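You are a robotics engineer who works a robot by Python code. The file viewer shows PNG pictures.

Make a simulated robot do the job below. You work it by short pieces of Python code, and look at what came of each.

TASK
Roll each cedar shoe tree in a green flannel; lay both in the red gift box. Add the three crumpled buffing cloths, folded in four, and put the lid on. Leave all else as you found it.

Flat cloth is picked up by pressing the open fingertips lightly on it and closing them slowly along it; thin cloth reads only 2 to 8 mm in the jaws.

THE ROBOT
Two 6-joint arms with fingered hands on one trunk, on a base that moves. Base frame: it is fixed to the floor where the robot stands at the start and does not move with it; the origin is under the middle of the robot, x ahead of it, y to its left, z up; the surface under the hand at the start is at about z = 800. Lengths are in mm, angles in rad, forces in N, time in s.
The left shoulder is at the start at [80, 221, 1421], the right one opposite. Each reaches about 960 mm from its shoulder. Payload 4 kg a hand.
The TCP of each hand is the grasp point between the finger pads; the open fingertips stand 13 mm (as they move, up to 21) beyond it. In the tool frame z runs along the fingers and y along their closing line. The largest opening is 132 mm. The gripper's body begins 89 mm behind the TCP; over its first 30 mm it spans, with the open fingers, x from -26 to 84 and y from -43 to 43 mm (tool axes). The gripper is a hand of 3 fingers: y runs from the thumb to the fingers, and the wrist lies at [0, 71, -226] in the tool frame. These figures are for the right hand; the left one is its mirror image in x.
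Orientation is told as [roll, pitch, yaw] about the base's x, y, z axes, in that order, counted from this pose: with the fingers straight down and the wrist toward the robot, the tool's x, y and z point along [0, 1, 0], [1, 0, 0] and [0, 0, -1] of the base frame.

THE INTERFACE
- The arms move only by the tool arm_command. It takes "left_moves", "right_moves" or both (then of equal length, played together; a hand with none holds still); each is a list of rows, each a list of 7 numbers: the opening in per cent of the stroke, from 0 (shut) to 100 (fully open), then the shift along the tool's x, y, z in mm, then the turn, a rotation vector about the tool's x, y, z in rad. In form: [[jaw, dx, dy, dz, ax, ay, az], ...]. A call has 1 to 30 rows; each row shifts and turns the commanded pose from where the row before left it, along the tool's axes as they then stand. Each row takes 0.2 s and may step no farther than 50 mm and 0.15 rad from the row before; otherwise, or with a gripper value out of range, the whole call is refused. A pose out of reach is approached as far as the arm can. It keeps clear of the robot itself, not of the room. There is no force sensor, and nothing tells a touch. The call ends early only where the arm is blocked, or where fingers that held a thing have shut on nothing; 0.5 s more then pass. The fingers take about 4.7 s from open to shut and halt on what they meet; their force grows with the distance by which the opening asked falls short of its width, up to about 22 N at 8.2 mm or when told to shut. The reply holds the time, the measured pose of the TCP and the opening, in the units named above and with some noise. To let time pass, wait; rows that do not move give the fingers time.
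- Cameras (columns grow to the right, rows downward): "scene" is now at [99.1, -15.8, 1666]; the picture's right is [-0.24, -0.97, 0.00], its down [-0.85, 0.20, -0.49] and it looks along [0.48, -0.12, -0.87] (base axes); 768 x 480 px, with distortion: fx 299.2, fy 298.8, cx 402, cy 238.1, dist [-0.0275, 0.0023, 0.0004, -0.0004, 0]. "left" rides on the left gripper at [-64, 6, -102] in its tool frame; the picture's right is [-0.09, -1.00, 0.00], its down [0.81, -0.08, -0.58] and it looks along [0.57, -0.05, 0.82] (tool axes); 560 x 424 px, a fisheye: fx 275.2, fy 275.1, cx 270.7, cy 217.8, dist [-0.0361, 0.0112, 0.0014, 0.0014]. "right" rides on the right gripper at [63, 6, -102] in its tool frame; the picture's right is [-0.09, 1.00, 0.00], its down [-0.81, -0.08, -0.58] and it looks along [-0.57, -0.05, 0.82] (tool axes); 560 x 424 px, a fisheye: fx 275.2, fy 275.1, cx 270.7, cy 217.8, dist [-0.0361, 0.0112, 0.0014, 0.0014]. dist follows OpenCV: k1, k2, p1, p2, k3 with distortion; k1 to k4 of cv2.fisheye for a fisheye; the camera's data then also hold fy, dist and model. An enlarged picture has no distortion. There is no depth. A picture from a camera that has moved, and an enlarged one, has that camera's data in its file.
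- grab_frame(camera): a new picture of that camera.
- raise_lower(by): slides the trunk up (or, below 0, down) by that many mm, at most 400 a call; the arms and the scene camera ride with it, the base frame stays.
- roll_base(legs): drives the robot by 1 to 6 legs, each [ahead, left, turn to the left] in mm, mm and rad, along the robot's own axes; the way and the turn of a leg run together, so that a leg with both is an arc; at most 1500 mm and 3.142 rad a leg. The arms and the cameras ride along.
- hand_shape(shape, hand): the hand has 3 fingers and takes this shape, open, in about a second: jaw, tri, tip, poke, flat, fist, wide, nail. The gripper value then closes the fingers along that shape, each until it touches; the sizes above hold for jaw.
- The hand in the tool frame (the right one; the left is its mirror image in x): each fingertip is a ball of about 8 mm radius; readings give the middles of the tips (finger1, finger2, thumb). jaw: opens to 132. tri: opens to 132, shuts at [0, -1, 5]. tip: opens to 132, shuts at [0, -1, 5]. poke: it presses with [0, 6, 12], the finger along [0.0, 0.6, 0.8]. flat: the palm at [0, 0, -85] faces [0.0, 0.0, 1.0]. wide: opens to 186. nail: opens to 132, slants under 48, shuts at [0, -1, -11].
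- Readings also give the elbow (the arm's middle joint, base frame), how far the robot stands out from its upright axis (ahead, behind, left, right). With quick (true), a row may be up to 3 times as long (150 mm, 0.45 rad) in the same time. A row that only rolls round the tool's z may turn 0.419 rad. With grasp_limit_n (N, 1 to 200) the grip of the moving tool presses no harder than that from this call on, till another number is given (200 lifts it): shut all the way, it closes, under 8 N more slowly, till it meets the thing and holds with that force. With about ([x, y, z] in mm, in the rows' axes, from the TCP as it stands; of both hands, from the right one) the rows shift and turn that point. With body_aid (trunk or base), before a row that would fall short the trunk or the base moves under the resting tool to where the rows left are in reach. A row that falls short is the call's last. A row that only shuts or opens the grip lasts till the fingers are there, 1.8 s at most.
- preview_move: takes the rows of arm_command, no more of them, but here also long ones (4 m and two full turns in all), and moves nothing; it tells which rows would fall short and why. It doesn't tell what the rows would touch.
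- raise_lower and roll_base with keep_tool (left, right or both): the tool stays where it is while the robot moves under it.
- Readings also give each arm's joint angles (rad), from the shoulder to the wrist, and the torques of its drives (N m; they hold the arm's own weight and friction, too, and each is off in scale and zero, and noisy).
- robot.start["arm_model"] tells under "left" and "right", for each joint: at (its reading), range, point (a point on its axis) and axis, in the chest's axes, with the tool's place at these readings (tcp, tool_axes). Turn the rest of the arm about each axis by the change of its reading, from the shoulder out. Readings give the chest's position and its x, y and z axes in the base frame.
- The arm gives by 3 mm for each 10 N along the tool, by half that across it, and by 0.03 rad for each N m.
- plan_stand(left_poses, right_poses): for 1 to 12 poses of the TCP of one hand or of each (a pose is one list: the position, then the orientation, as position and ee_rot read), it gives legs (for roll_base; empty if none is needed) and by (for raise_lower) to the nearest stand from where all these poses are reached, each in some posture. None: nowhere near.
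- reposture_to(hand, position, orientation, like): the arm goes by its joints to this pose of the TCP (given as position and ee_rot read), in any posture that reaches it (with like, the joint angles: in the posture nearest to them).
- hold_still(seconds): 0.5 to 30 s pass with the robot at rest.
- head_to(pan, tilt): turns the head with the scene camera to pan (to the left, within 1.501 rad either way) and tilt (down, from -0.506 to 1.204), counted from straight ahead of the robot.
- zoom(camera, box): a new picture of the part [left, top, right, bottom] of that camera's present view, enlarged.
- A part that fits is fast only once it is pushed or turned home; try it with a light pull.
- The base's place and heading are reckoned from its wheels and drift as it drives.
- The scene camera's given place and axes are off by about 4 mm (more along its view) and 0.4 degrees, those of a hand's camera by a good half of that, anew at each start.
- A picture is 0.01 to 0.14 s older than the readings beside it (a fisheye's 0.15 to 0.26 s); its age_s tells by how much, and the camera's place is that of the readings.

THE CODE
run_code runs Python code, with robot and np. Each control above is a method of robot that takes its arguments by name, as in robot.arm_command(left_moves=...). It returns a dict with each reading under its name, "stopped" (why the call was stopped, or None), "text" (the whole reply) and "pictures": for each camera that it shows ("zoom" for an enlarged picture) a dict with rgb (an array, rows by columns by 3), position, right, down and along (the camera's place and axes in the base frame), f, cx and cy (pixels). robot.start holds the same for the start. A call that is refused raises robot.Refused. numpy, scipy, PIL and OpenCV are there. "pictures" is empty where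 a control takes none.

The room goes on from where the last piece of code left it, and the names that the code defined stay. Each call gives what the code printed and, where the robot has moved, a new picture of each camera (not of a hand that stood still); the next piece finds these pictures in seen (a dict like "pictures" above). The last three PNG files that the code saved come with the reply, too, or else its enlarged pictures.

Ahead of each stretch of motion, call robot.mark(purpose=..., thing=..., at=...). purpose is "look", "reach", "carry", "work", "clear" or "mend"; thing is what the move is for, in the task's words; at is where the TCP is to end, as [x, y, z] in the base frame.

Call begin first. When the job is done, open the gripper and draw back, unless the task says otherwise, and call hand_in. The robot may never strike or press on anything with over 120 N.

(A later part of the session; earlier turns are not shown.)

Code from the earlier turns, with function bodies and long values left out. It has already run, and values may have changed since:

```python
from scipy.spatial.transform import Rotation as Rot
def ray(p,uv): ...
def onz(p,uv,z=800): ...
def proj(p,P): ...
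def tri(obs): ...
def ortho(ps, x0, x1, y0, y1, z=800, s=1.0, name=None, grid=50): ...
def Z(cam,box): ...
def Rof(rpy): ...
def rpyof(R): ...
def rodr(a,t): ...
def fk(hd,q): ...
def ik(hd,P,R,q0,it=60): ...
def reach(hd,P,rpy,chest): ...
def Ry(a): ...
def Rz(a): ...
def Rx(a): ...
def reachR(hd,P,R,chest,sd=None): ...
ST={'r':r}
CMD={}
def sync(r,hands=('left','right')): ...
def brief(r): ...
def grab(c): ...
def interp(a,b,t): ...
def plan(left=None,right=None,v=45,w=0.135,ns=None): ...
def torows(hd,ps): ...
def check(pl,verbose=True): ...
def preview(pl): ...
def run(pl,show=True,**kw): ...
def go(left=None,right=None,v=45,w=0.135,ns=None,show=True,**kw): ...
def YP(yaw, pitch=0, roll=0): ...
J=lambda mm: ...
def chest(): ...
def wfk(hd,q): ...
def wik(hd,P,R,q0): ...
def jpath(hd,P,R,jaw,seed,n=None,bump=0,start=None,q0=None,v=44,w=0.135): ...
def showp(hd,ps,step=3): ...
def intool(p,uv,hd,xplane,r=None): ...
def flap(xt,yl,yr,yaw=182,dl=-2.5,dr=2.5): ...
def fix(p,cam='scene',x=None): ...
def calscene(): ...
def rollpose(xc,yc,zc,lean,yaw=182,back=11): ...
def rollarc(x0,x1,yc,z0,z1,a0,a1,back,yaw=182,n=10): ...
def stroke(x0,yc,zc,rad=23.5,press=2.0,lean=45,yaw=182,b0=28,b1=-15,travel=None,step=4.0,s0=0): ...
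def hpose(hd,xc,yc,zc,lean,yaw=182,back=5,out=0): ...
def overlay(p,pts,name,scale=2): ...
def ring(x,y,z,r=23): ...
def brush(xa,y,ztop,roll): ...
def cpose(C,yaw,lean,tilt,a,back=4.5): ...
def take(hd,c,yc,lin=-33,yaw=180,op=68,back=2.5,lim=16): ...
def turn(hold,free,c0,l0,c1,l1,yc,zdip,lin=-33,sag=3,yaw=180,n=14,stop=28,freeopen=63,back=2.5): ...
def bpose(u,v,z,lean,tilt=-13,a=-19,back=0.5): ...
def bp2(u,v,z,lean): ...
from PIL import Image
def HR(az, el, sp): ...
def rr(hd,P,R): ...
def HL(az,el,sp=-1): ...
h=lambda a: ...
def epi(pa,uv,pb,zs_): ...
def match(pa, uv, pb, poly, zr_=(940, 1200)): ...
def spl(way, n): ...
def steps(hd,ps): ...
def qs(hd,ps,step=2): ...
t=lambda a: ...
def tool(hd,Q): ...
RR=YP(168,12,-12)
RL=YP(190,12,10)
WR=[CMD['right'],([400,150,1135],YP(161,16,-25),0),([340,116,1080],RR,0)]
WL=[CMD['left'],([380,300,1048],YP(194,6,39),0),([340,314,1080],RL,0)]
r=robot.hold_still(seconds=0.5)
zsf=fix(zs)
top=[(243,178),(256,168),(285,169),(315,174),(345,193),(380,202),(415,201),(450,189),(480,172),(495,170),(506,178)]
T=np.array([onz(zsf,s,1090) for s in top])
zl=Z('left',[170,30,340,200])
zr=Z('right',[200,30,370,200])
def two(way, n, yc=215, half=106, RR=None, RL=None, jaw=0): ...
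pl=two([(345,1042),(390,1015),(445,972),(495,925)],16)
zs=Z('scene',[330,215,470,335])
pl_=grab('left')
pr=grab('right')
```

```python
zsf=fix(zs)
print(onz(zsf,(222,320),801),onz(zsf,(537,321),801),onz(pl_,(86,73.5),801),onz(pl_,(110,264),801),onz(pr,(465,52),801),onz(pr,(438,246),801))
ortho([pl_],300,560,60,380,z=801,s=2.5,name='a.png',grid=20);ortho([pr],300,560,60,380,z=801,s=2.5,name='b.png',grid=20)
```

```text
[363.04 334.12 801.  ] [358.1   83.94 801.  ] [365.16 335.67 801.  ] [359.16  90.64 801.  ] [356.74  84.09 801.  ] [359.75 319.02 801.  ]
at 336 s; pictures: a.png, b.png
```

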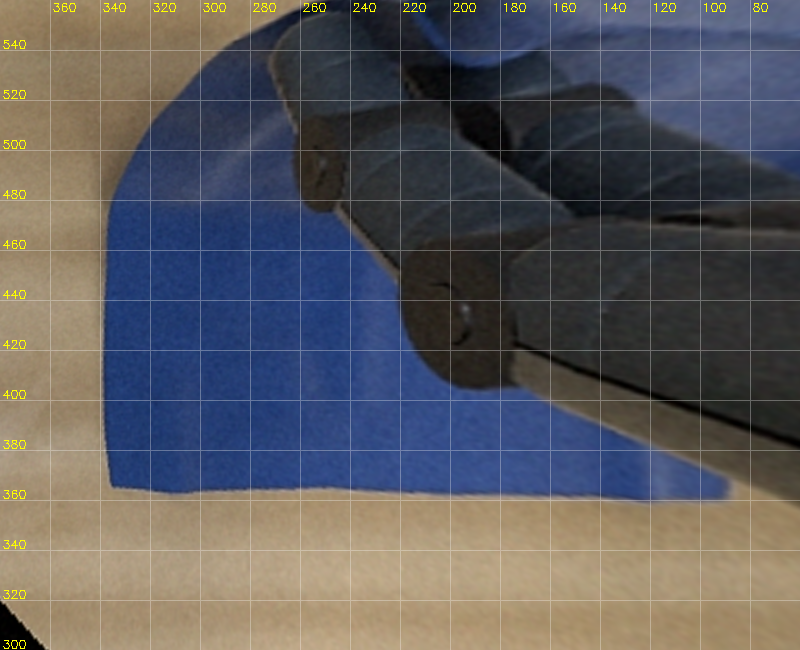

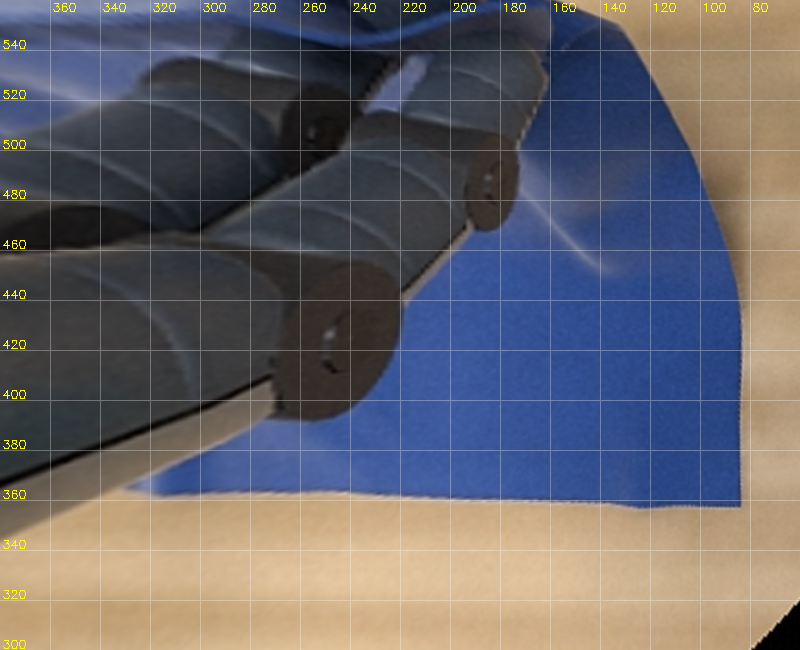

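```python
RR2=YP(170,30,-10);RL2=YP(186,30,8)
WR=[CMD['right'],([455,107,908],YP(169,18,-12),0),([412,105,872],YP(170,25,-11),0),([373,104,832],RR2,0)]
WL=[CMD['left'],([459,319,908],YP(189,18,10),0),([418,317,872],YP(187,25,9),0),([380,316,832],RL2,0)]
pl={'right':spl(WR,14),'left':spl(WL,14)};assert check(pl)
robot.mark(purpose='work',thing='blue buffing cloth',at=[380,316,832])
run(pl)
zs=Z('scene',[330,225,470,335]);pl_=grab('left');pr=grab('right')
Image.fromarray(zs['rgb']).save('a.png')
```

```text
right 14 rows; least margin 0.38 (0, 6) max dq 0.09 end q [-0.38 -0.23  0.    1.74 -0.92 -0.48 -1.98] highest joint near shelf 0
left 14 rows; least margin 0.33 (0, 6) max dq 0.08 end q [-0.35 -0.22  0.    1.74 -0.85 -0.45 -2.1 ] highest joint near shelf 0
t=339.2 stopped=None base=[-148.1, 210.1, -0.013] chest=[-150.6, 211.9, 1420.9]
 left: p=[380.5, 315.9, 832.0] rot=[0.136, 0.524, -3.04] w=0.0 q=[-0.351, -0.225, 0.0, 1.742, -0.845, -0.447, -2.101]
    err=[ 0.5 -0.1  0. ] tips=[[-12.0, 2.3, 4.9], [11.6, 6.1, 7.2], [0.6, -4.8, 5.2]] tq=[0.43, 4.7, 0.96, 9.56, -0.36, 0.82, -0.05]
 right: p=[373.3, 104.9, 831.4] rot=[-0.175, 0.524, 2.967] w=0.0 q=[-0.382, -0.232, 0.0, 1.742, -0.93, -0.483, -1.969]
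    err=[ 0.3  0.9 -0.6] tips=[[12.5, 6.0, 5.2], [-12.4, 3.9, 5.9], [-0.4, -5.1, 3.6]] tq=[0.58, 7.23, -2.25, 7.48, -0.33, 0.37, -0.23]
at 339 s; pictures: scene, right, left, a.png
```

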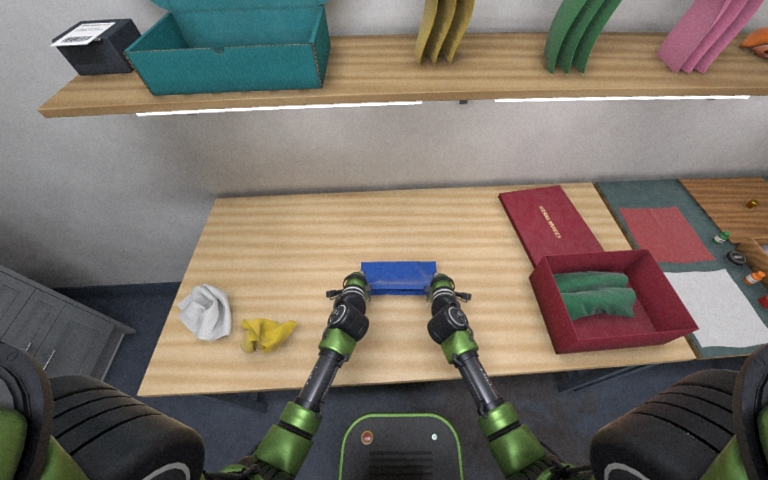

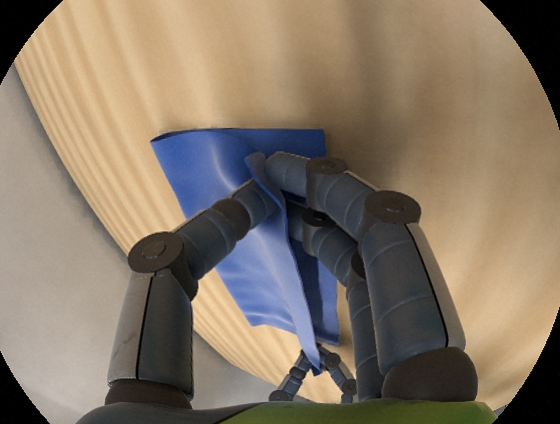

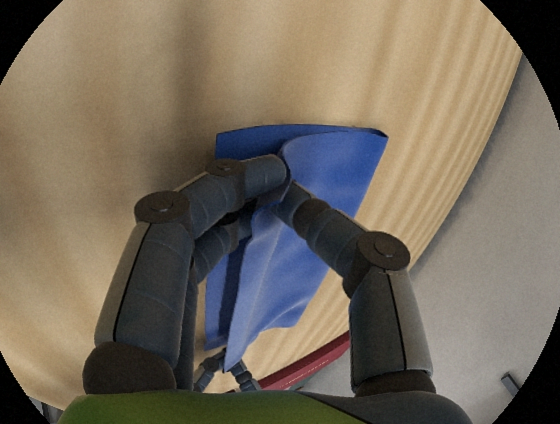

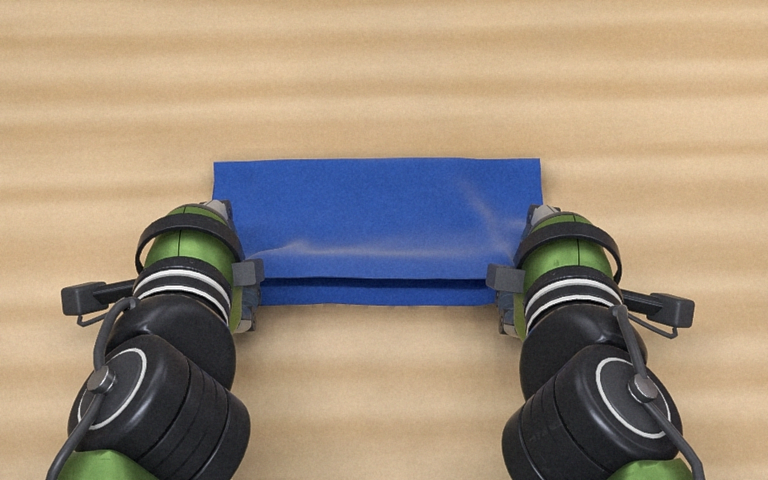

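```python
zsf=fix(zs)
print('L low corner',onz(pl_,(216,134),801),'fold',onz(pl_,(388,137),803),onz(zsf,(214,162),803))
print('R low corner',onz(pr,(325,129),801),'fold',onz(pr,(150,141),803),onz(zsf,(540,158),803))
zl=Z('left',[200,90,400,290]);zr=Z('right',[140,90,340,290])
Image.fromarray(np.hstack([zl['rgb'],zr['rgb']])).save('b.png')
```

```text
L low corner [364.17 335.76 801.  ] fold [493.7  331.77 803.  ] [482.89 336.75 803.  ]
R low corner [355.13  83.31 801.  ] fold [490.95  86.38 803.  ] [482.42  81.51 803.  ]
at 342 s; pictures: b.png
```

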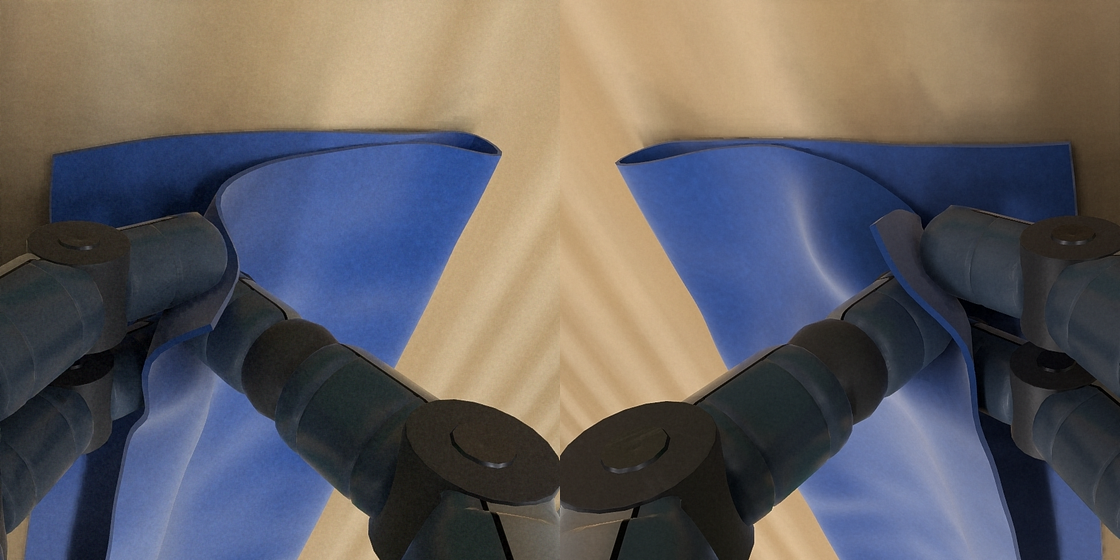

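```python
print([(np.round(q,2).tolist(),round(m,2)) for q,m in rr('right',[420,209,816],YP(89,0,0))])
for yaw,ro in ((89,8),(100,0),(89,-8)): print(yaw,ro,[(np.round(q,2).tolist(),round(m,2)) for q,m in rr('right',[420,209,816],YP(yaw,0,ro))])
robot.mark(purpose='clear',thing='blue buffing cloth',at=[350,345,860])
go(right=[(None,None,J(14)),([358,92,836],None,J(18)),([340,80,862],None,J(24))],left=[(None,None,J(14)),([366,330,836],None,J(18)),([348,345,862],None,J(24))],ns=[1,2,2])
zs=Z('scene',[330,225,470,335]);pl_=grab('left');pr=grab('right')
Image.fromarray(zs['rgb']).save('a.png')
```

```text
[([-0.54, 0.6, 0.0, 0.82, -0.6, -1.78, -1.04], np.float64(0.22))]
89 8 [([-0.51, 0.75, 0.0, 0.54, -0.54, -1.75, -1.07], np.float64(0.26))]
100 0 [([-0.55, 0.54, 0.0, 0.91, -0.65, -1.71, -1.21], np.float64(0.3))]
89 -8 [([-0.57, 0.49, 0.0, 0.99, -0.65, -1.76, -0.98], np.float64(0.24))]
t=344.0 stopped=None base=[-148.1, 210.1, -0.013] chest=[-151.1, 211.9, 1420.9]
 left: p=[348.3, 344.7, 862.4] rot=[0.136, 0.524, -3.04] w=23.4 q=[-0.288, -0.339, 0.0, 1.922, -0.66, -0.452, -2.309]
    err=[ 0.3 -0.3  0.4] tips=[[-11.7, 19.8, 6.0], [11.9, 20.3, 4.9], [-0.4, -20.8, 3.9]] tq=[-0.18, 2.26, 0.9, 9.84, -0.42, 0.91, 0.05]
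 right: p=[340.0, 80.0, 861.9] rot=[-0.174, 0.525, 2.967] w=22.6 q=[-0.339, -0.347, 0.0, 1.923, -0.784, -0.49, -2.136]
    err=[ 0.   0.  -0.1] tips=[[12.1, 19.8, 6.1], [-11.6, 19.7, 5.2], [-0.1, -21.3, 4.5]] tq=[-0.04, 4.72, -2.45, 7.27, -0.33, 0.55, -0.16]
at 344 s; pictures: scene, right, left, a.png
```

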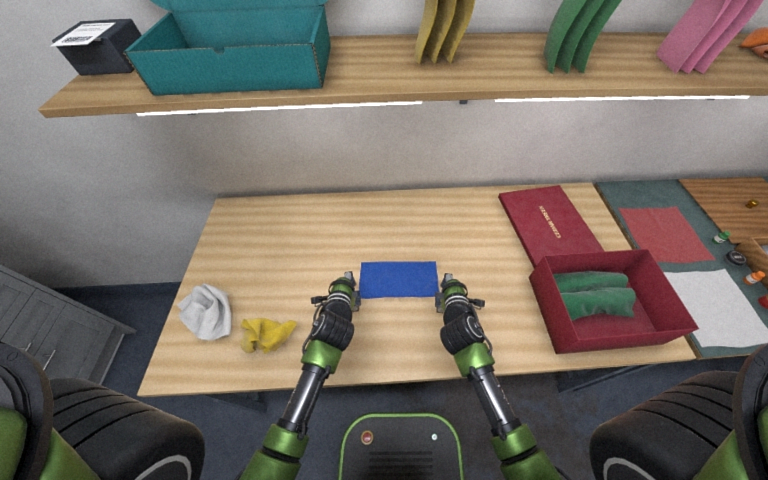

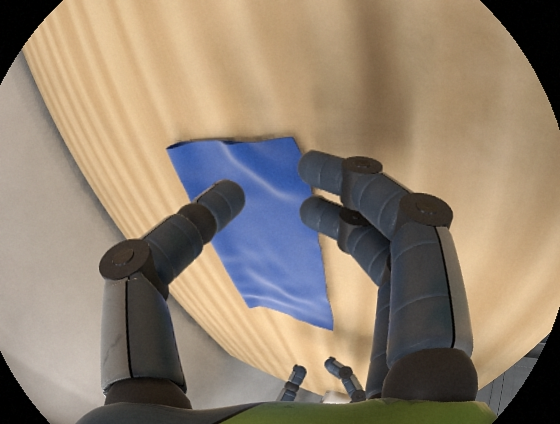

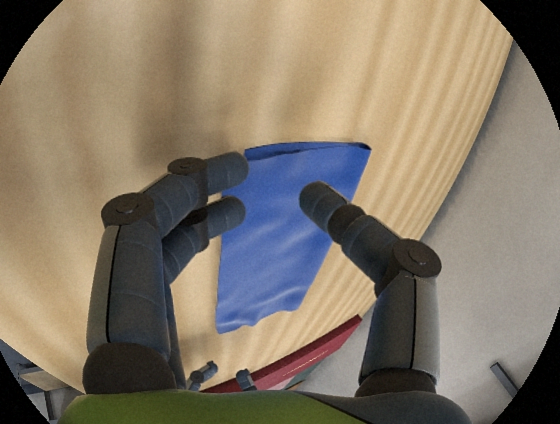

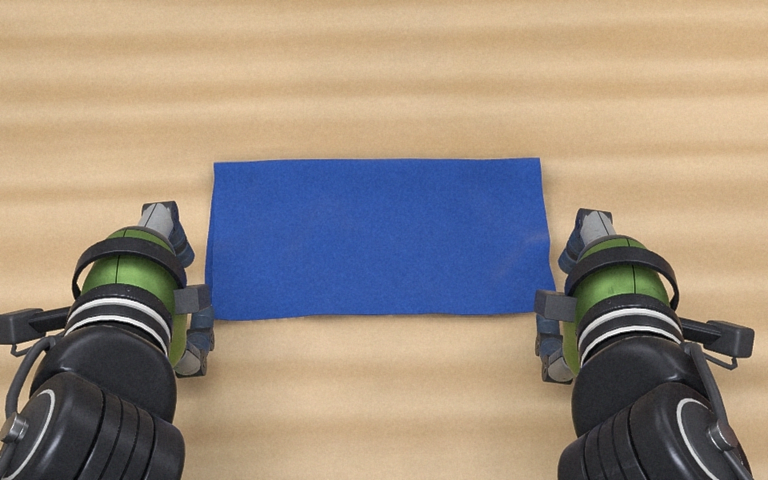

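```python
zsf=fix(zs)
print([onz(zsf,s,z).round() for s,z in (((214,162),810),((540,158),810),((553,312),803),((212,320),803))])
zy=Z('scene',[230,300,310,370]);zw=Z('scene',[165,275,245,350])
Image.fromarray(zy['rgb']).resize((1152,720),Image.LANCZOS).save('a.png');Image.fromarray(zw['rgb']).resize((1152,720),Image.LANCZOS).save('b.png')
```

```text
[array([478., 336., 810.]), array([478.,  82., 810.]), array([352.,  83., 803.]), array([350., 330., 803.])]
at 344 s; pictures: a.png, b.png
```

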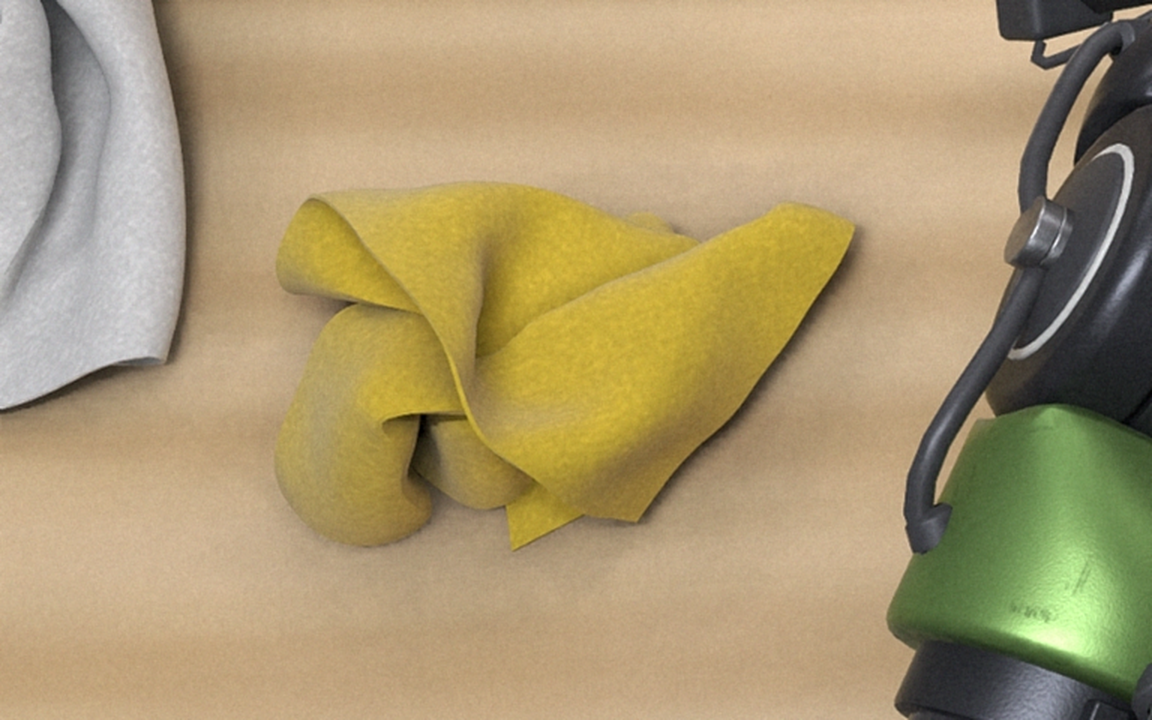

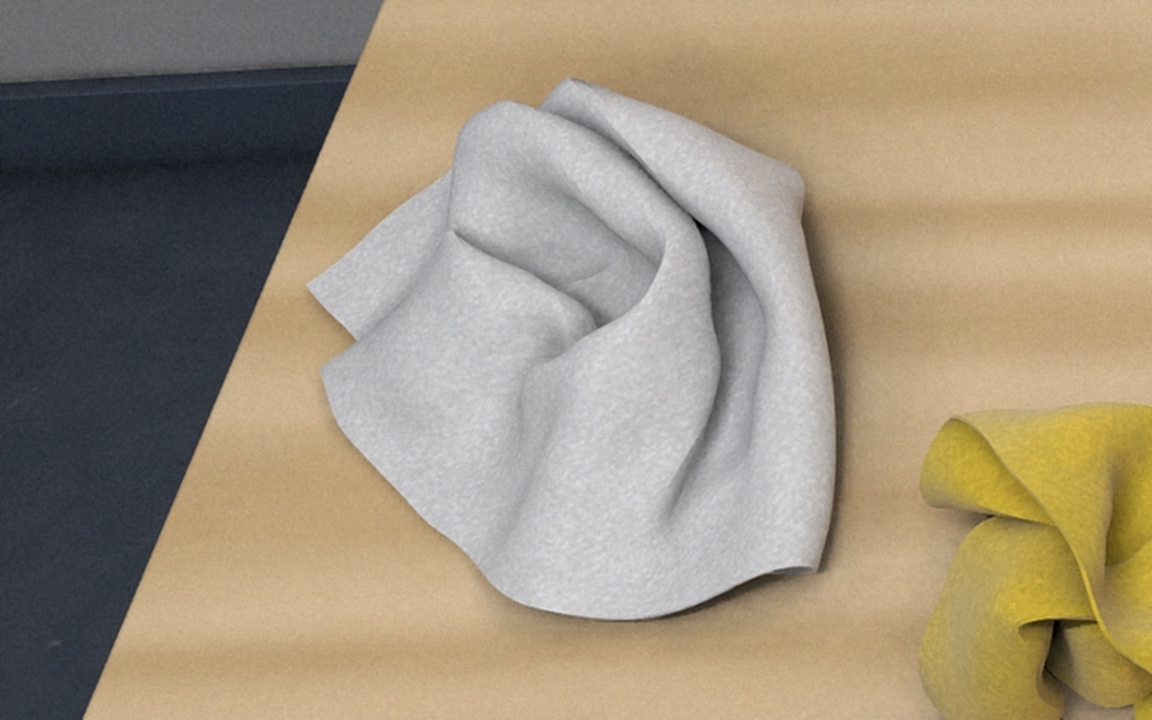

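```python
sync(ST['r'])
Rp=YP(90,-1.0,0)
WR=[CMD['right'],([375,130,890],YP(135,16,-5),J(45)),([415,200,868],YP(96,1,0),J(62)),([418,208,828],Rp,J(62))]
WL=[CMD['left'],([320,410,900],YP(203,20,8),J(40)),([275,500,915],YP(222,8,6),J(55)),([255,540,905],YP(230,3,3),J(60))]
pl={'right':spl(WR,17),'left':spl(WL,17)}
pl['right']+=[[np.array([418,208,z]),Rp,J(62)] for z in (821,817,815)];pl['left']+=[pl['left'][-1]]*3
print(steps('right',pl['right']),steps('left',pl['left']));assert check(pl)
robot.mark(purpose='reach',thing='blue buffing cloth',at=[418,208,815])
run(pl)
zs=Z('scene',[330,225,470,335]);pl_=grab('left');pr=grab('right')
Image.fromarray(zs['rgb']).save('a.png')
```

```text
(np.float64(20.7), np.float64(0.192)) (np.float64(24.6), np.float64(0.098))
right 20 rows; least margin 0.12 (10, 5) max dq 0.17 end q [-0.53  0.58  0.    0.85 -0.59 -1.77 -1.07] highest joint near shelf 0
left 20 rows; least margin 0.35 (10, 3) max dq 0.08 end q [ 0.2  -0.28  0.    2.18 -0.43 -1.28 -2.46] highest joint near shelf 0
Traceback (most recent call last):
  File "code136", line 9, in <module>
    run(pl)
    ~~~^^^^
  File "code11", line 58, in run
    r=robot.arm_command(**{k+'_moves':torows(k,x[i:i+sz]) for k,x in pl.items()},**kw)
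Refused: row 6 steps farther than a row can; nothing moved
at 344 s; pictures: scene
```

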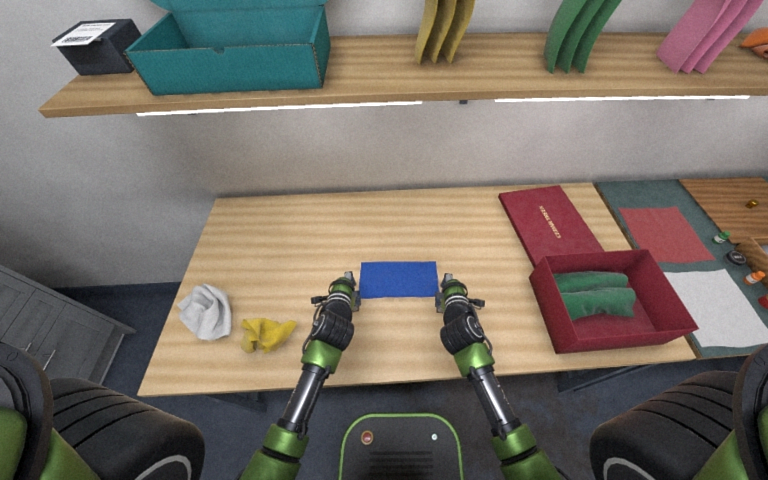

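```python
def flow(left=None,right=None,v=35,w=0.135,end=0.45):
    # smooth spline through waypoints (start = CMD), retimed to row limits, easing in and out
    from scipy.interpolate import CubicSpline
    from scipy.spatial.transform import RotationSpline
    W={k:x for k,x in (('left',left),('right',right)) if x is not None};N=600;s=np.linspace(0,1,N+1);Dn={}
    for k,way in W.items():
        full=[list(CMD[k])]
        for P,R,j in way:
            l=full[-1];full.append([l[0] if P is None else np.array(P,float),l[1] if R is None else R,l[2] if j is None else j])
        t=np.linspace(0,1,len(full))
        Dn[k]=(CubicSpline(t,np.array([f[0] for f in full]),bc_type='natural')(s),RotationSpline(t,Rot.from_matrix(np.array([f[1] for f in full])))(s),np.interp(s,t,[f[2] for f in full]))
    cp=np.max([np.linalg.norm(np.diff(d[0],axis=0),axis=1) for d in Dn.values()],0)
    cr=np.max([(d[1][:-1].inv()*d[1][1:]).magnitude() for d in Dn.values()],0)
    a=np.r_[0,np.cumsum(cp)][:-1];L=cp.sum()
    ease=np.clip(np.minimum(end+a/(2*v),end+(L-a)/(2*v)),0,1)
    c=np.r_[0,np.cumsum(np.maximum(cp/(v*ease),cr/w))];m=max(1,int(np.ceil(c[-1])))
    idx=[min(N,int(np.searchsorted(c,c[-1]*(i+1)/m-1e-9))) for i in range(m)];idx[-1]=N
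    return {k:[[d[0][i],d[1][i].as_matrix(),float(d[2][i])] for i in idx] for k,d in Dn.items()}
def ext(pl,**kw):
    # append rows; a hand with none holds still
    n=len(next(iter(kw.values())))
    for k in pl:
        if k in kw:
            for P,R,j in kw[k]:
                l=pl[k][-1];pl[k].append([l[0] if P is None else np.array(P,float),l[1] if R is None else R,l[2] if j is None else float(j)])
        else: pl[k]+=[pl[k][-1]]*n
    return pl
pl=flow(right=WR[1:],left=WL[1:]);ext(pl,right=[([418,208,z],None,None) for z in (821,817,815)])
print(steps('right',pl['right']),steps('left',pl['left']));assert check(pl)
robot.mark(purpose='reach',thing='blue buffing cloth',at=[418,208,815])
run(pl)
zs=Z('scene',[330,225,470,335]);pl_=grab('left');pr=grab('right')
Image.fromarray(zs['rgb']).save('a.png')
```

```text
(np.float64(23.1), np.float64(0.133)) (np.float64(28.9), np.float64(0.102))
left 16 rows; least margin 0.35 (10, 3) max dq 0.08 end q [ 0.2  -0.28  0.    2.18 -0.43 -1.28 -2.46] highest joint near shelf 0
right 16 rows; least margin 0.12 (10, 5) max dq 0.22 end q [-0.53  0.58  0.    0.85 -0.59 -1.77 -1.07] highest joint near shelf 0
t=347.9 stopped=None base=[-148.1, 210.1, -0.013] chest=[-149.9, 213.1, 1420.9]
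 left: p=[254.8, 540.5, 904.3] rot=[0.058, 0.051, -2.265] w=59.3 q=[0.209, -0.286, 0.0, 2.19, -0.422, -1.276, -2.456]
    err=[-0.2  0.5 -0.7] tips=[[-12.2, 36.7, 6.1], [11.6, 37.4, 5.4], [-0.3, -38.9, 3.7]] tq=[0.17, 3.35, 0.83, 9.03, -0.42, 0.8, -0.01]
 right: p=[418.0, 209.1, 816.3] rot=[-0.005, -0.017, 1.573] w=61.2 q=[-0.536, 0.56, 0.0, 0.888, -0.593, -1.785, -1.073]
    err=[0.  1.1 1.3] tips=[[12.6, 39.4, 5.6], [-12.4, 39.0, 6.1], [0.3, -39.7, 4.3]] tq=[0.15, 20.58, -2.3, 5.42, -0.4, -0.08, -0.1]
at 348 s; pictures: scene, right, left, a.png
```

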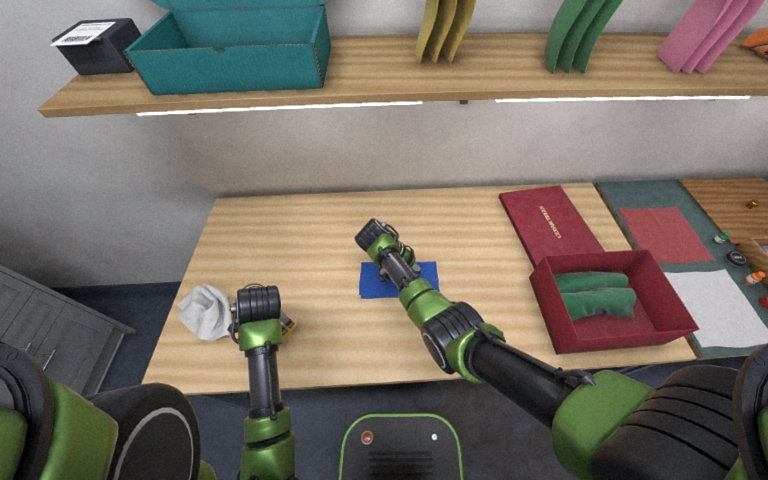

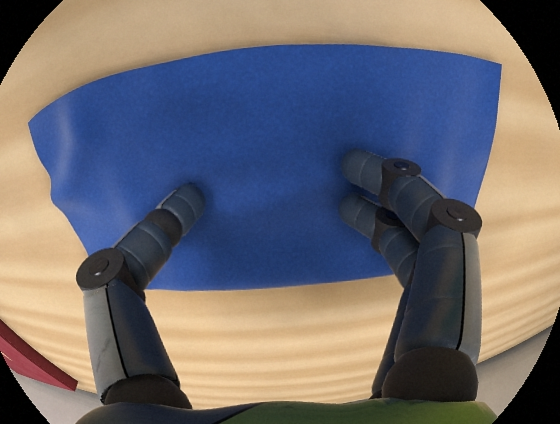

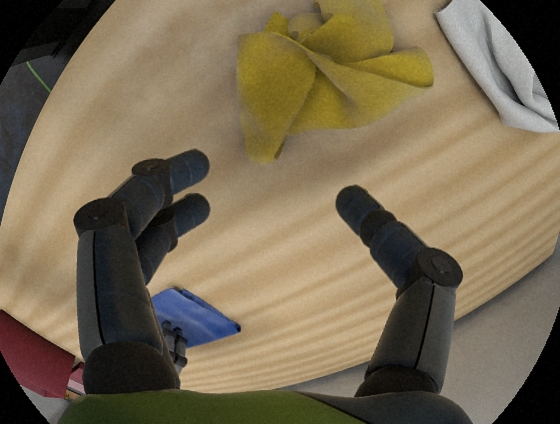

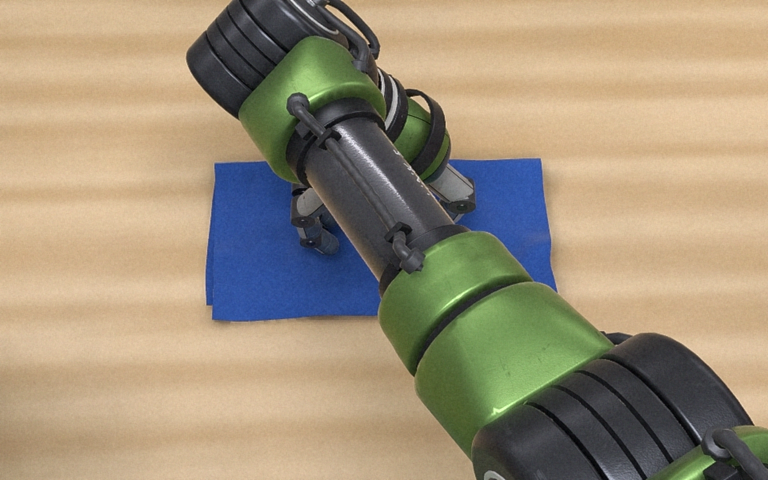

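```python
robot.mark(purpose='work',thing='blue buffing cloth',at=[418,208,815])
go(right=[([418,208,814.5],None,J(w)) for w in (56,50,44,38,32)],show=False)
zs=Z('scene',[330,225,470,335]);pr=grab('right')
Image.fromarray(zs['rgb']).save('a.png');print(ST['r']['right_position'],ST['r']['right_fingertips'])
```

```text
[418.0, 209.7, 814.8] [[12.0, 17.5, 4.3], [-12.4, 16.9, 4.7], [0.6, -15.8, 1.9]]
at 350 s; pictures: scene, right, a.png
```

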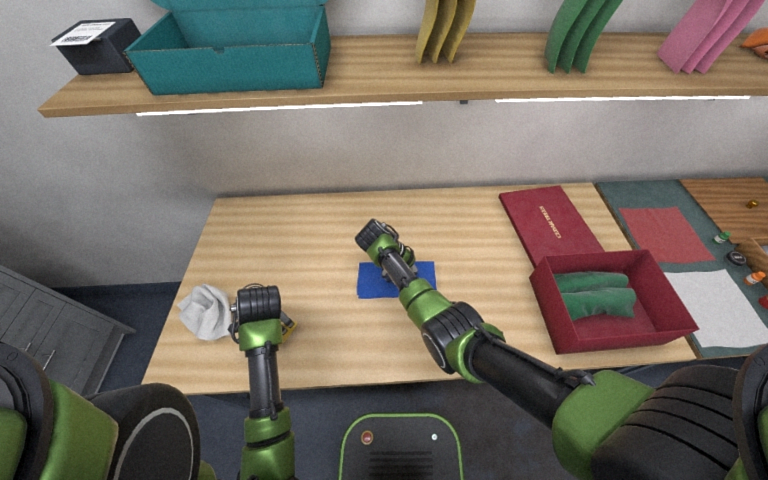

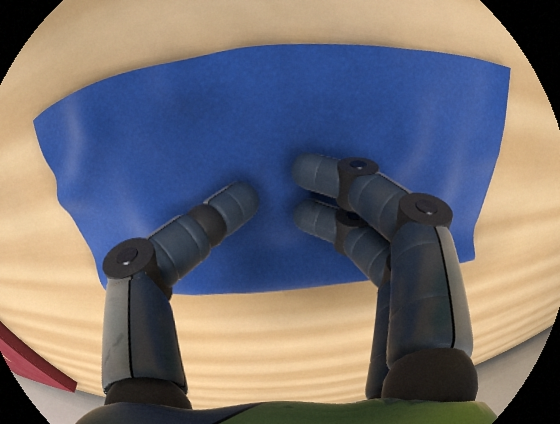

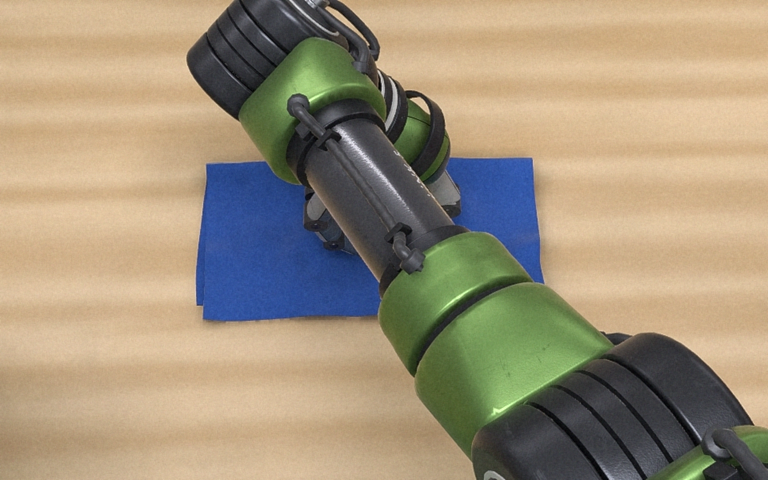

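```python
zr=Z('right',[180,110,380,310]);Image.fromarray(zr['rgb']).resize((900,900),Image.LANCZOS).save('a.png')
brief(ST['r'])
r=ST['r'];print({k:v for k,v in r.items() if 'right' in k and k!='text'})
```

```text
t=350.4 stopped=None base=[-148.1, 210.1, -0.013] chest=[-149.6, 213.0, 1420.9]
 left: p=[254.9, 539.7, 904.6] rot=[0.058, 0.051, -2.265] w=59.3 q=[0.208, -0.286, 0.0, 2.192, -0.422, -1.278, -2.452]
    err=[-0.1 -0.3 -0.4] tips=[[-12.2, 36.7, 6.1], [11.6, 37.4, 5.4], [-0.3, -38.9, 3.7]] tq=[0.15, 3.1, 0.96, 8.9, -0.43, 0.83, 0.03]
 right: p=[418.0, 209.7, 814.8] rot=[-0.003, -0.021, 1.574] w=23.0 q=[-0.536, 0.56, 0.0, 0.885, -0.592, -1.782, -1.072]
    err=[0.  1.7 0.3] tips=[[12.0, 17.5, 4.3], [-12.4, 16.9, 4.7], [0.6, -15.8, 1.9]] tq=[0.13, 20.42, -2.56, 5.71, -0.42, -0.31, -0.14]
{'right_position': [418.0, 209.7, 814.8], 'right_ee_rot': [-0.003, -0.021, 1.574], 'right_width': 23.0, 'right_shape': 'jaw', 'right_fingertips': [[12.0, 17.5, 4.3], [-12.4, 16.9, 4.7], [0.6, -15.8, 1.9]], 'right_joint angles': [-0.536, 0.56, 0.0, 0.885, -0.592, -1.782, -1.072], 'right_joint torques': [0.13, 20.42, -2.56, 5.71, -0.42, -0.31, -0.14], 'right_elbow': [126.0, 107.0, 1124.0], "right joints allow a turn about the tool's z of": [4.189, -1.745]}
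at 351 s; pictures: a.png
```

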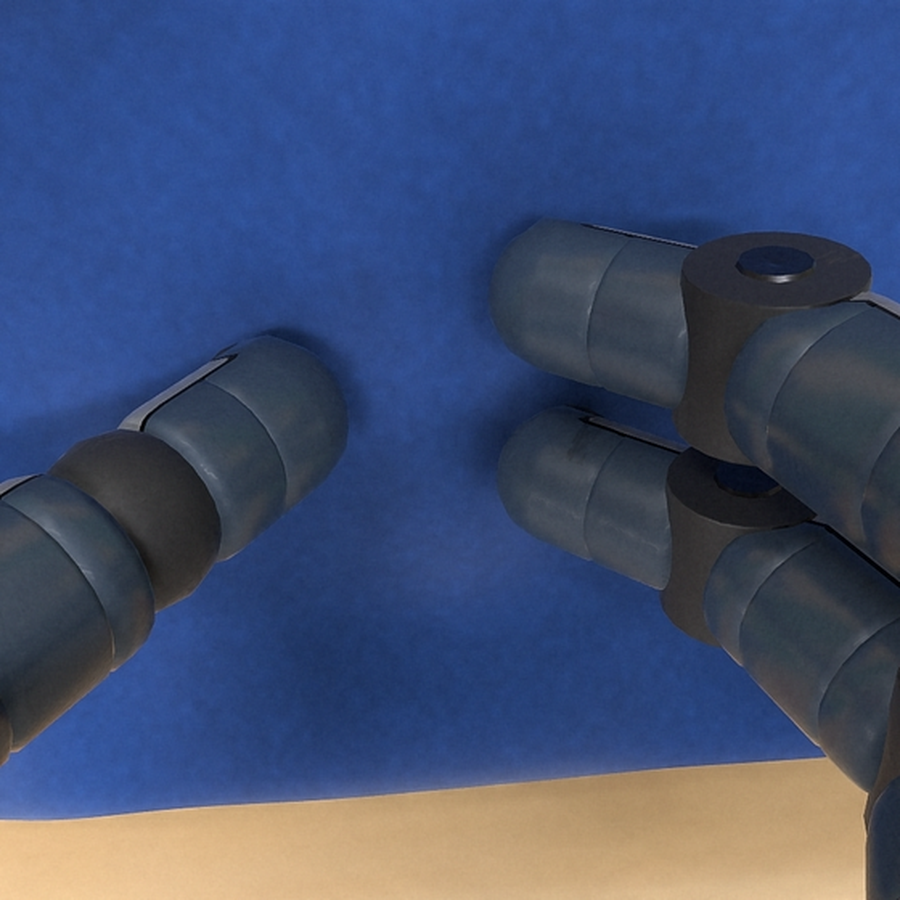

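```python
robot.mark(purpose='mend',thing='blue buffing cloth',at=[411,214,811])
go(right=[([415,211,824],None,J(40)),([411,214,824],None,J(84)),(None,None,J(84)),([411,214,817],None,None),([411,214,812],YP(90,-1.5,0),None)],ns=[1,3,1,2,2],show=False)
r=ST['r'];print(r['right_position'],r['right_width'],r['right_fingertips'],r['right_joint torques'])
go(right=[(None,None,J(w)) for w in (80,76,72,68,64)],show=False)
r=ST['r'];print(r['right_position'],r['right_width'],r['right_fingertips'],r['right_joint torques'])
zs=Z('scene',[330,225,470,335]);pr=grab('right')
Image.fromarray(zs['rgb']).save('a.png')
```

```text
[410.9, 215.8, 815.5] 83.9 [[12.3, 49.8, 5.5], [-12.2, 49.4, 5.0], [-0.5, -50.8, 3.7]] [0.62, 18.23, -2.44, 4.17, 0.12, 0.19, -0.1]
[411.5, 215.2, 815.1] 46.0 [[11.9, 29.9, 4.5], [-12.3, 29.6, 4.7], [0.2, -30.1, 3.0]] [-0.96, 18.43, -2.34, 4.31, 0.12, -0.02, -0.24]
at 355 s; pictures: scene, right, a.png
```

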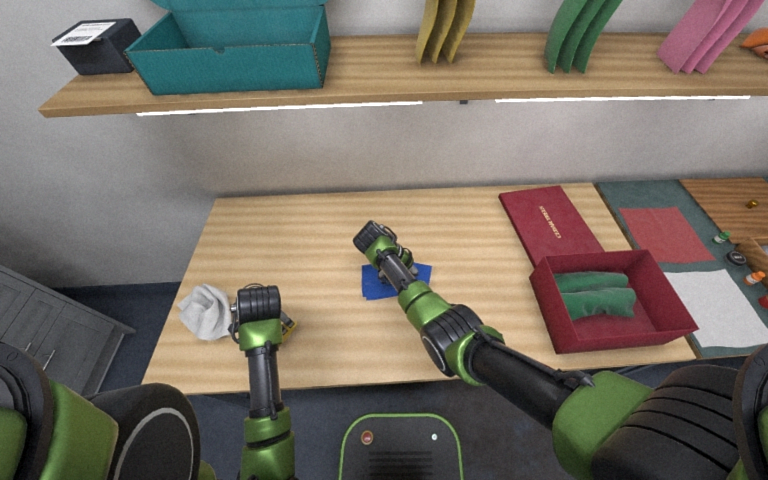

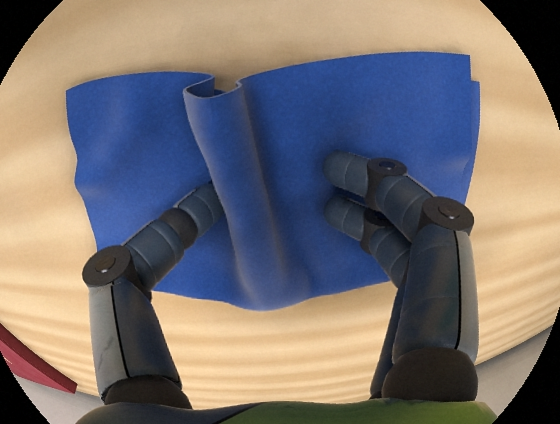

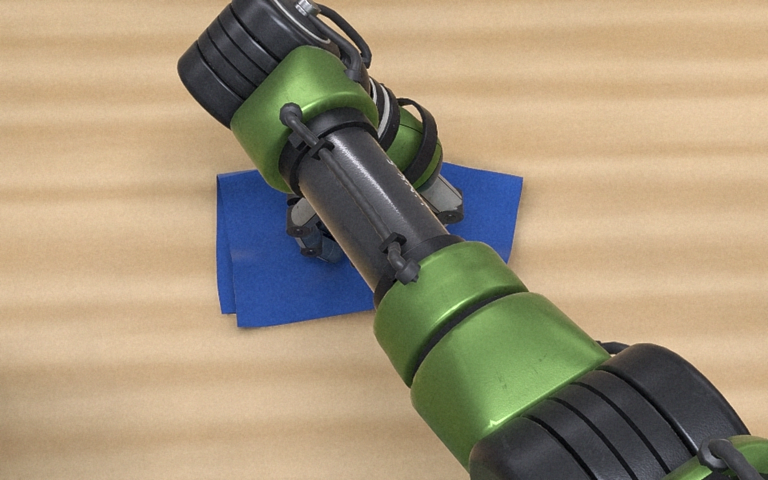

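```python
zr=Z('right',[160,50,290,180]);Image.fromarray(zr['rgb']).resize((840,840),Image.LANCZOS).save('a.png')
ortho([pr],300,520,80,360,z=803,s=3,name='b.png',grid=20)
```

```text
at 355 s; pictures: a.png, b.png
```

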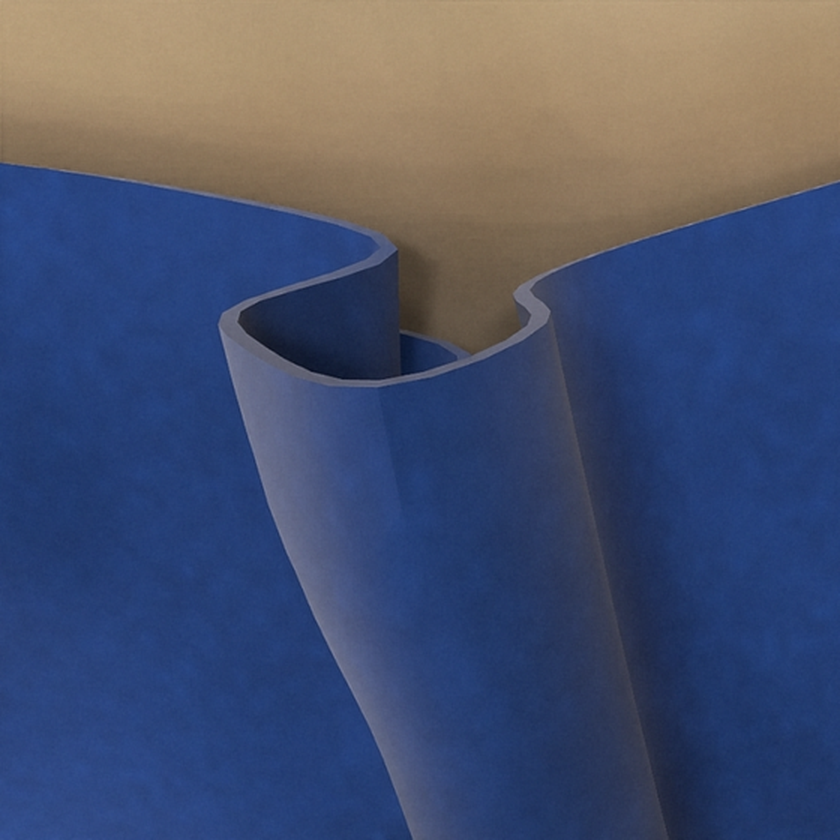

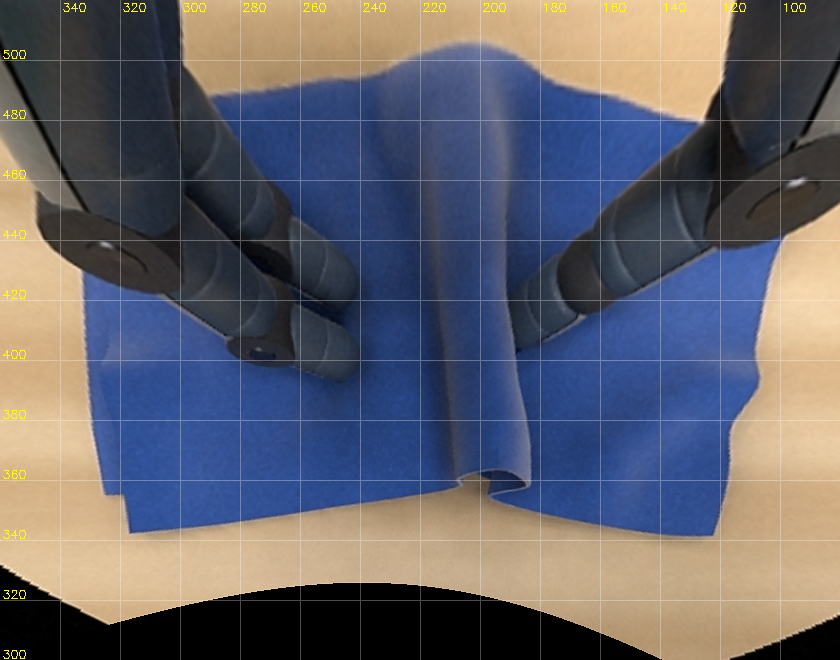

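```python
robot.mark(purpose='work',thing='blue buffing cloth',at=[413,212,814])
go(right=[([412,213,813],None,J(44)),(None,None,J(38)),([413,212,814],None,J(32)),(None,None,J(26)),([413,212,816],None,J(20)),(None,None,J(14)),(None,None,0)],grasp_limit_n=16)
zs=Z('scene',[330,225,470,335]);pr=grab('right')
Image.fromarray(zs['rgb']).save('a.png')
```

```text
t=357.6 stopped=None base=[-148.1, 210.1, -0.013] chest=[-149.7, 213.0, 1420.9]
 left: p=[254.9, 539.7, 904.6] rot=[0.058, 0.051, -2.265] w=59.3 q=[0.208, -0.286, 0.0, 2.192, -0.422, -1.278, -2.452]
    err=[-0.1 -0.3 -0.4] tips=[[-12.2, 36.7, 6.1], [11.6, 37.4, 5.4], [-0.3, -38.9, 3.7]] tq=[0.03, 3.07, 1.0, 9.12, -0.42, 0.79, 0.03]
 right: p=[413.1, 213.1, 816.6] rot=[-0.003, -0.028, 1.572] w=7.8 q=[-0.543, 0.546, 0.0, 0.916, -0.583, -1.796, -1.073]
    err=[0.1 1.1 0.6] tips=[[12.7, 8.7, 3.9], [-12.1, 8.2, 4.3], [0.7, -7.4, 0.5]] tq=[0.31, 19.98, -2.25, 5.75, -0.45, -0.22, -0.18]
at 358 s; pictures: scene, right, a.png
```

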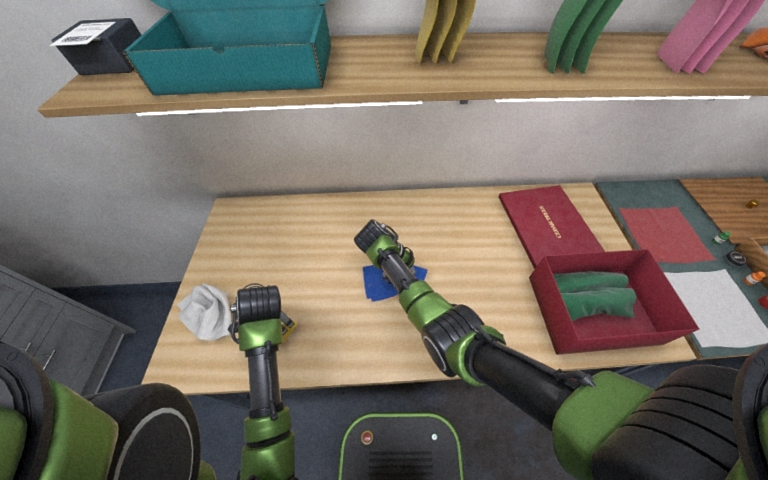

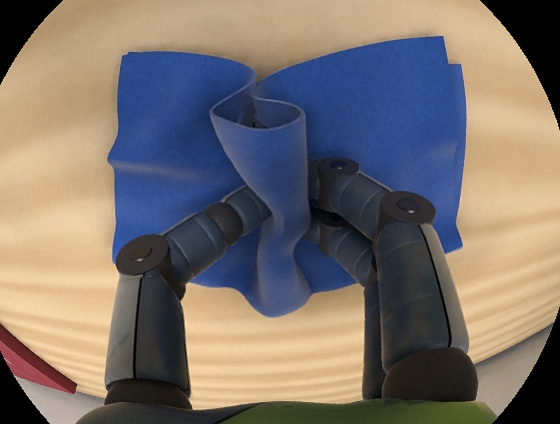

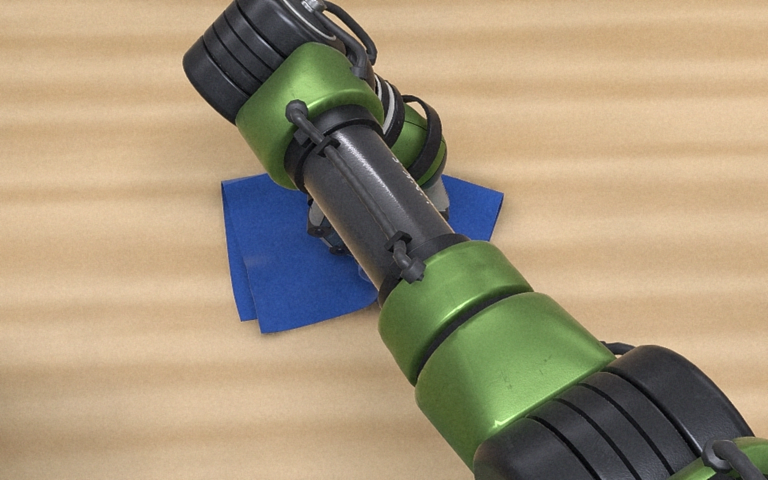

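```python
pl=flow(right=[([413,208,860],YP(93,0,0),0),([405,170,930],YP(100,2,0),0),([395,100,975],YP(105,3,0),0)],v=22)
assert check(pl)
robot.mark(purpose='carry',thing='blue buffing cloth',at=[395,100,975])
run(pl)
p=grab('scene');pl_=grab('left');pr=grab('right')
u=proj(pl_,np.array([[395,100,930.]]))[0];print(u)
zl=Z('left',[int(u[0]-45),int(u[1]-45),int(u[0]+45),int(min(424,u[1]+45))]);Image.fromarray(zl['rgb']).save('a.png')
u=proj(fix(p),np.array([[395,100,930.]]))[0];zs=Z('scene',[int(u[0]-50),int(u[1]-45),int(u[0]+50),int(u[1]+45)]);Image.fromarray(zs['rgb']).save('b.png')
```

```text
right 11 rows; least margin 0.01 (7, 5) max dq 0.09 end q [-0.41  0.34  0.    1.68 -0.83 -1.99 -1.8 ] highest joint near shelf 0
t=360.4 stopped=None base=[-148.1, 210.1, -0.013] chest=[-149.8, 212.5, 1420.9]
 left: p=[255.0, 539.4, 904.7] rot=[0.058, 0.051, -2.265] w=59.3 q=[0.208, -0.286, 0.0, 2.192, -0.422, -1.278, -2.452]
    err=[ 0.  -0.6 -0.3] tips=[[-12.2, 36.7, 6.1], [11.6, 37.4, 5.4], [-0.3, -38.9, 3.7]] tq=[0.02, 3.39, 1.01, 9.02, -0.44, 0.79, 0.04]
 right: p=[394.5, 100.6, 975.2] rot=[0.002, 0.054, 1.834] w=7.4 q=[-0.412, 0.34, 0.0, 1.689, -0.834, -1.991, -1.805]
    err=[-0.5  0.6  0.2] tips=[[11.7, 8.1, 3.9], [-12.1, 8.2, 4.3], [0.7, -7.4, 0.5]] tq=[0.02, 16.62, -2.48, 5.77, -0.65, 0.13, -0.17]
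[102.97 398.24]
at 361 s; pictures: scene, right, a.png, b.png
```

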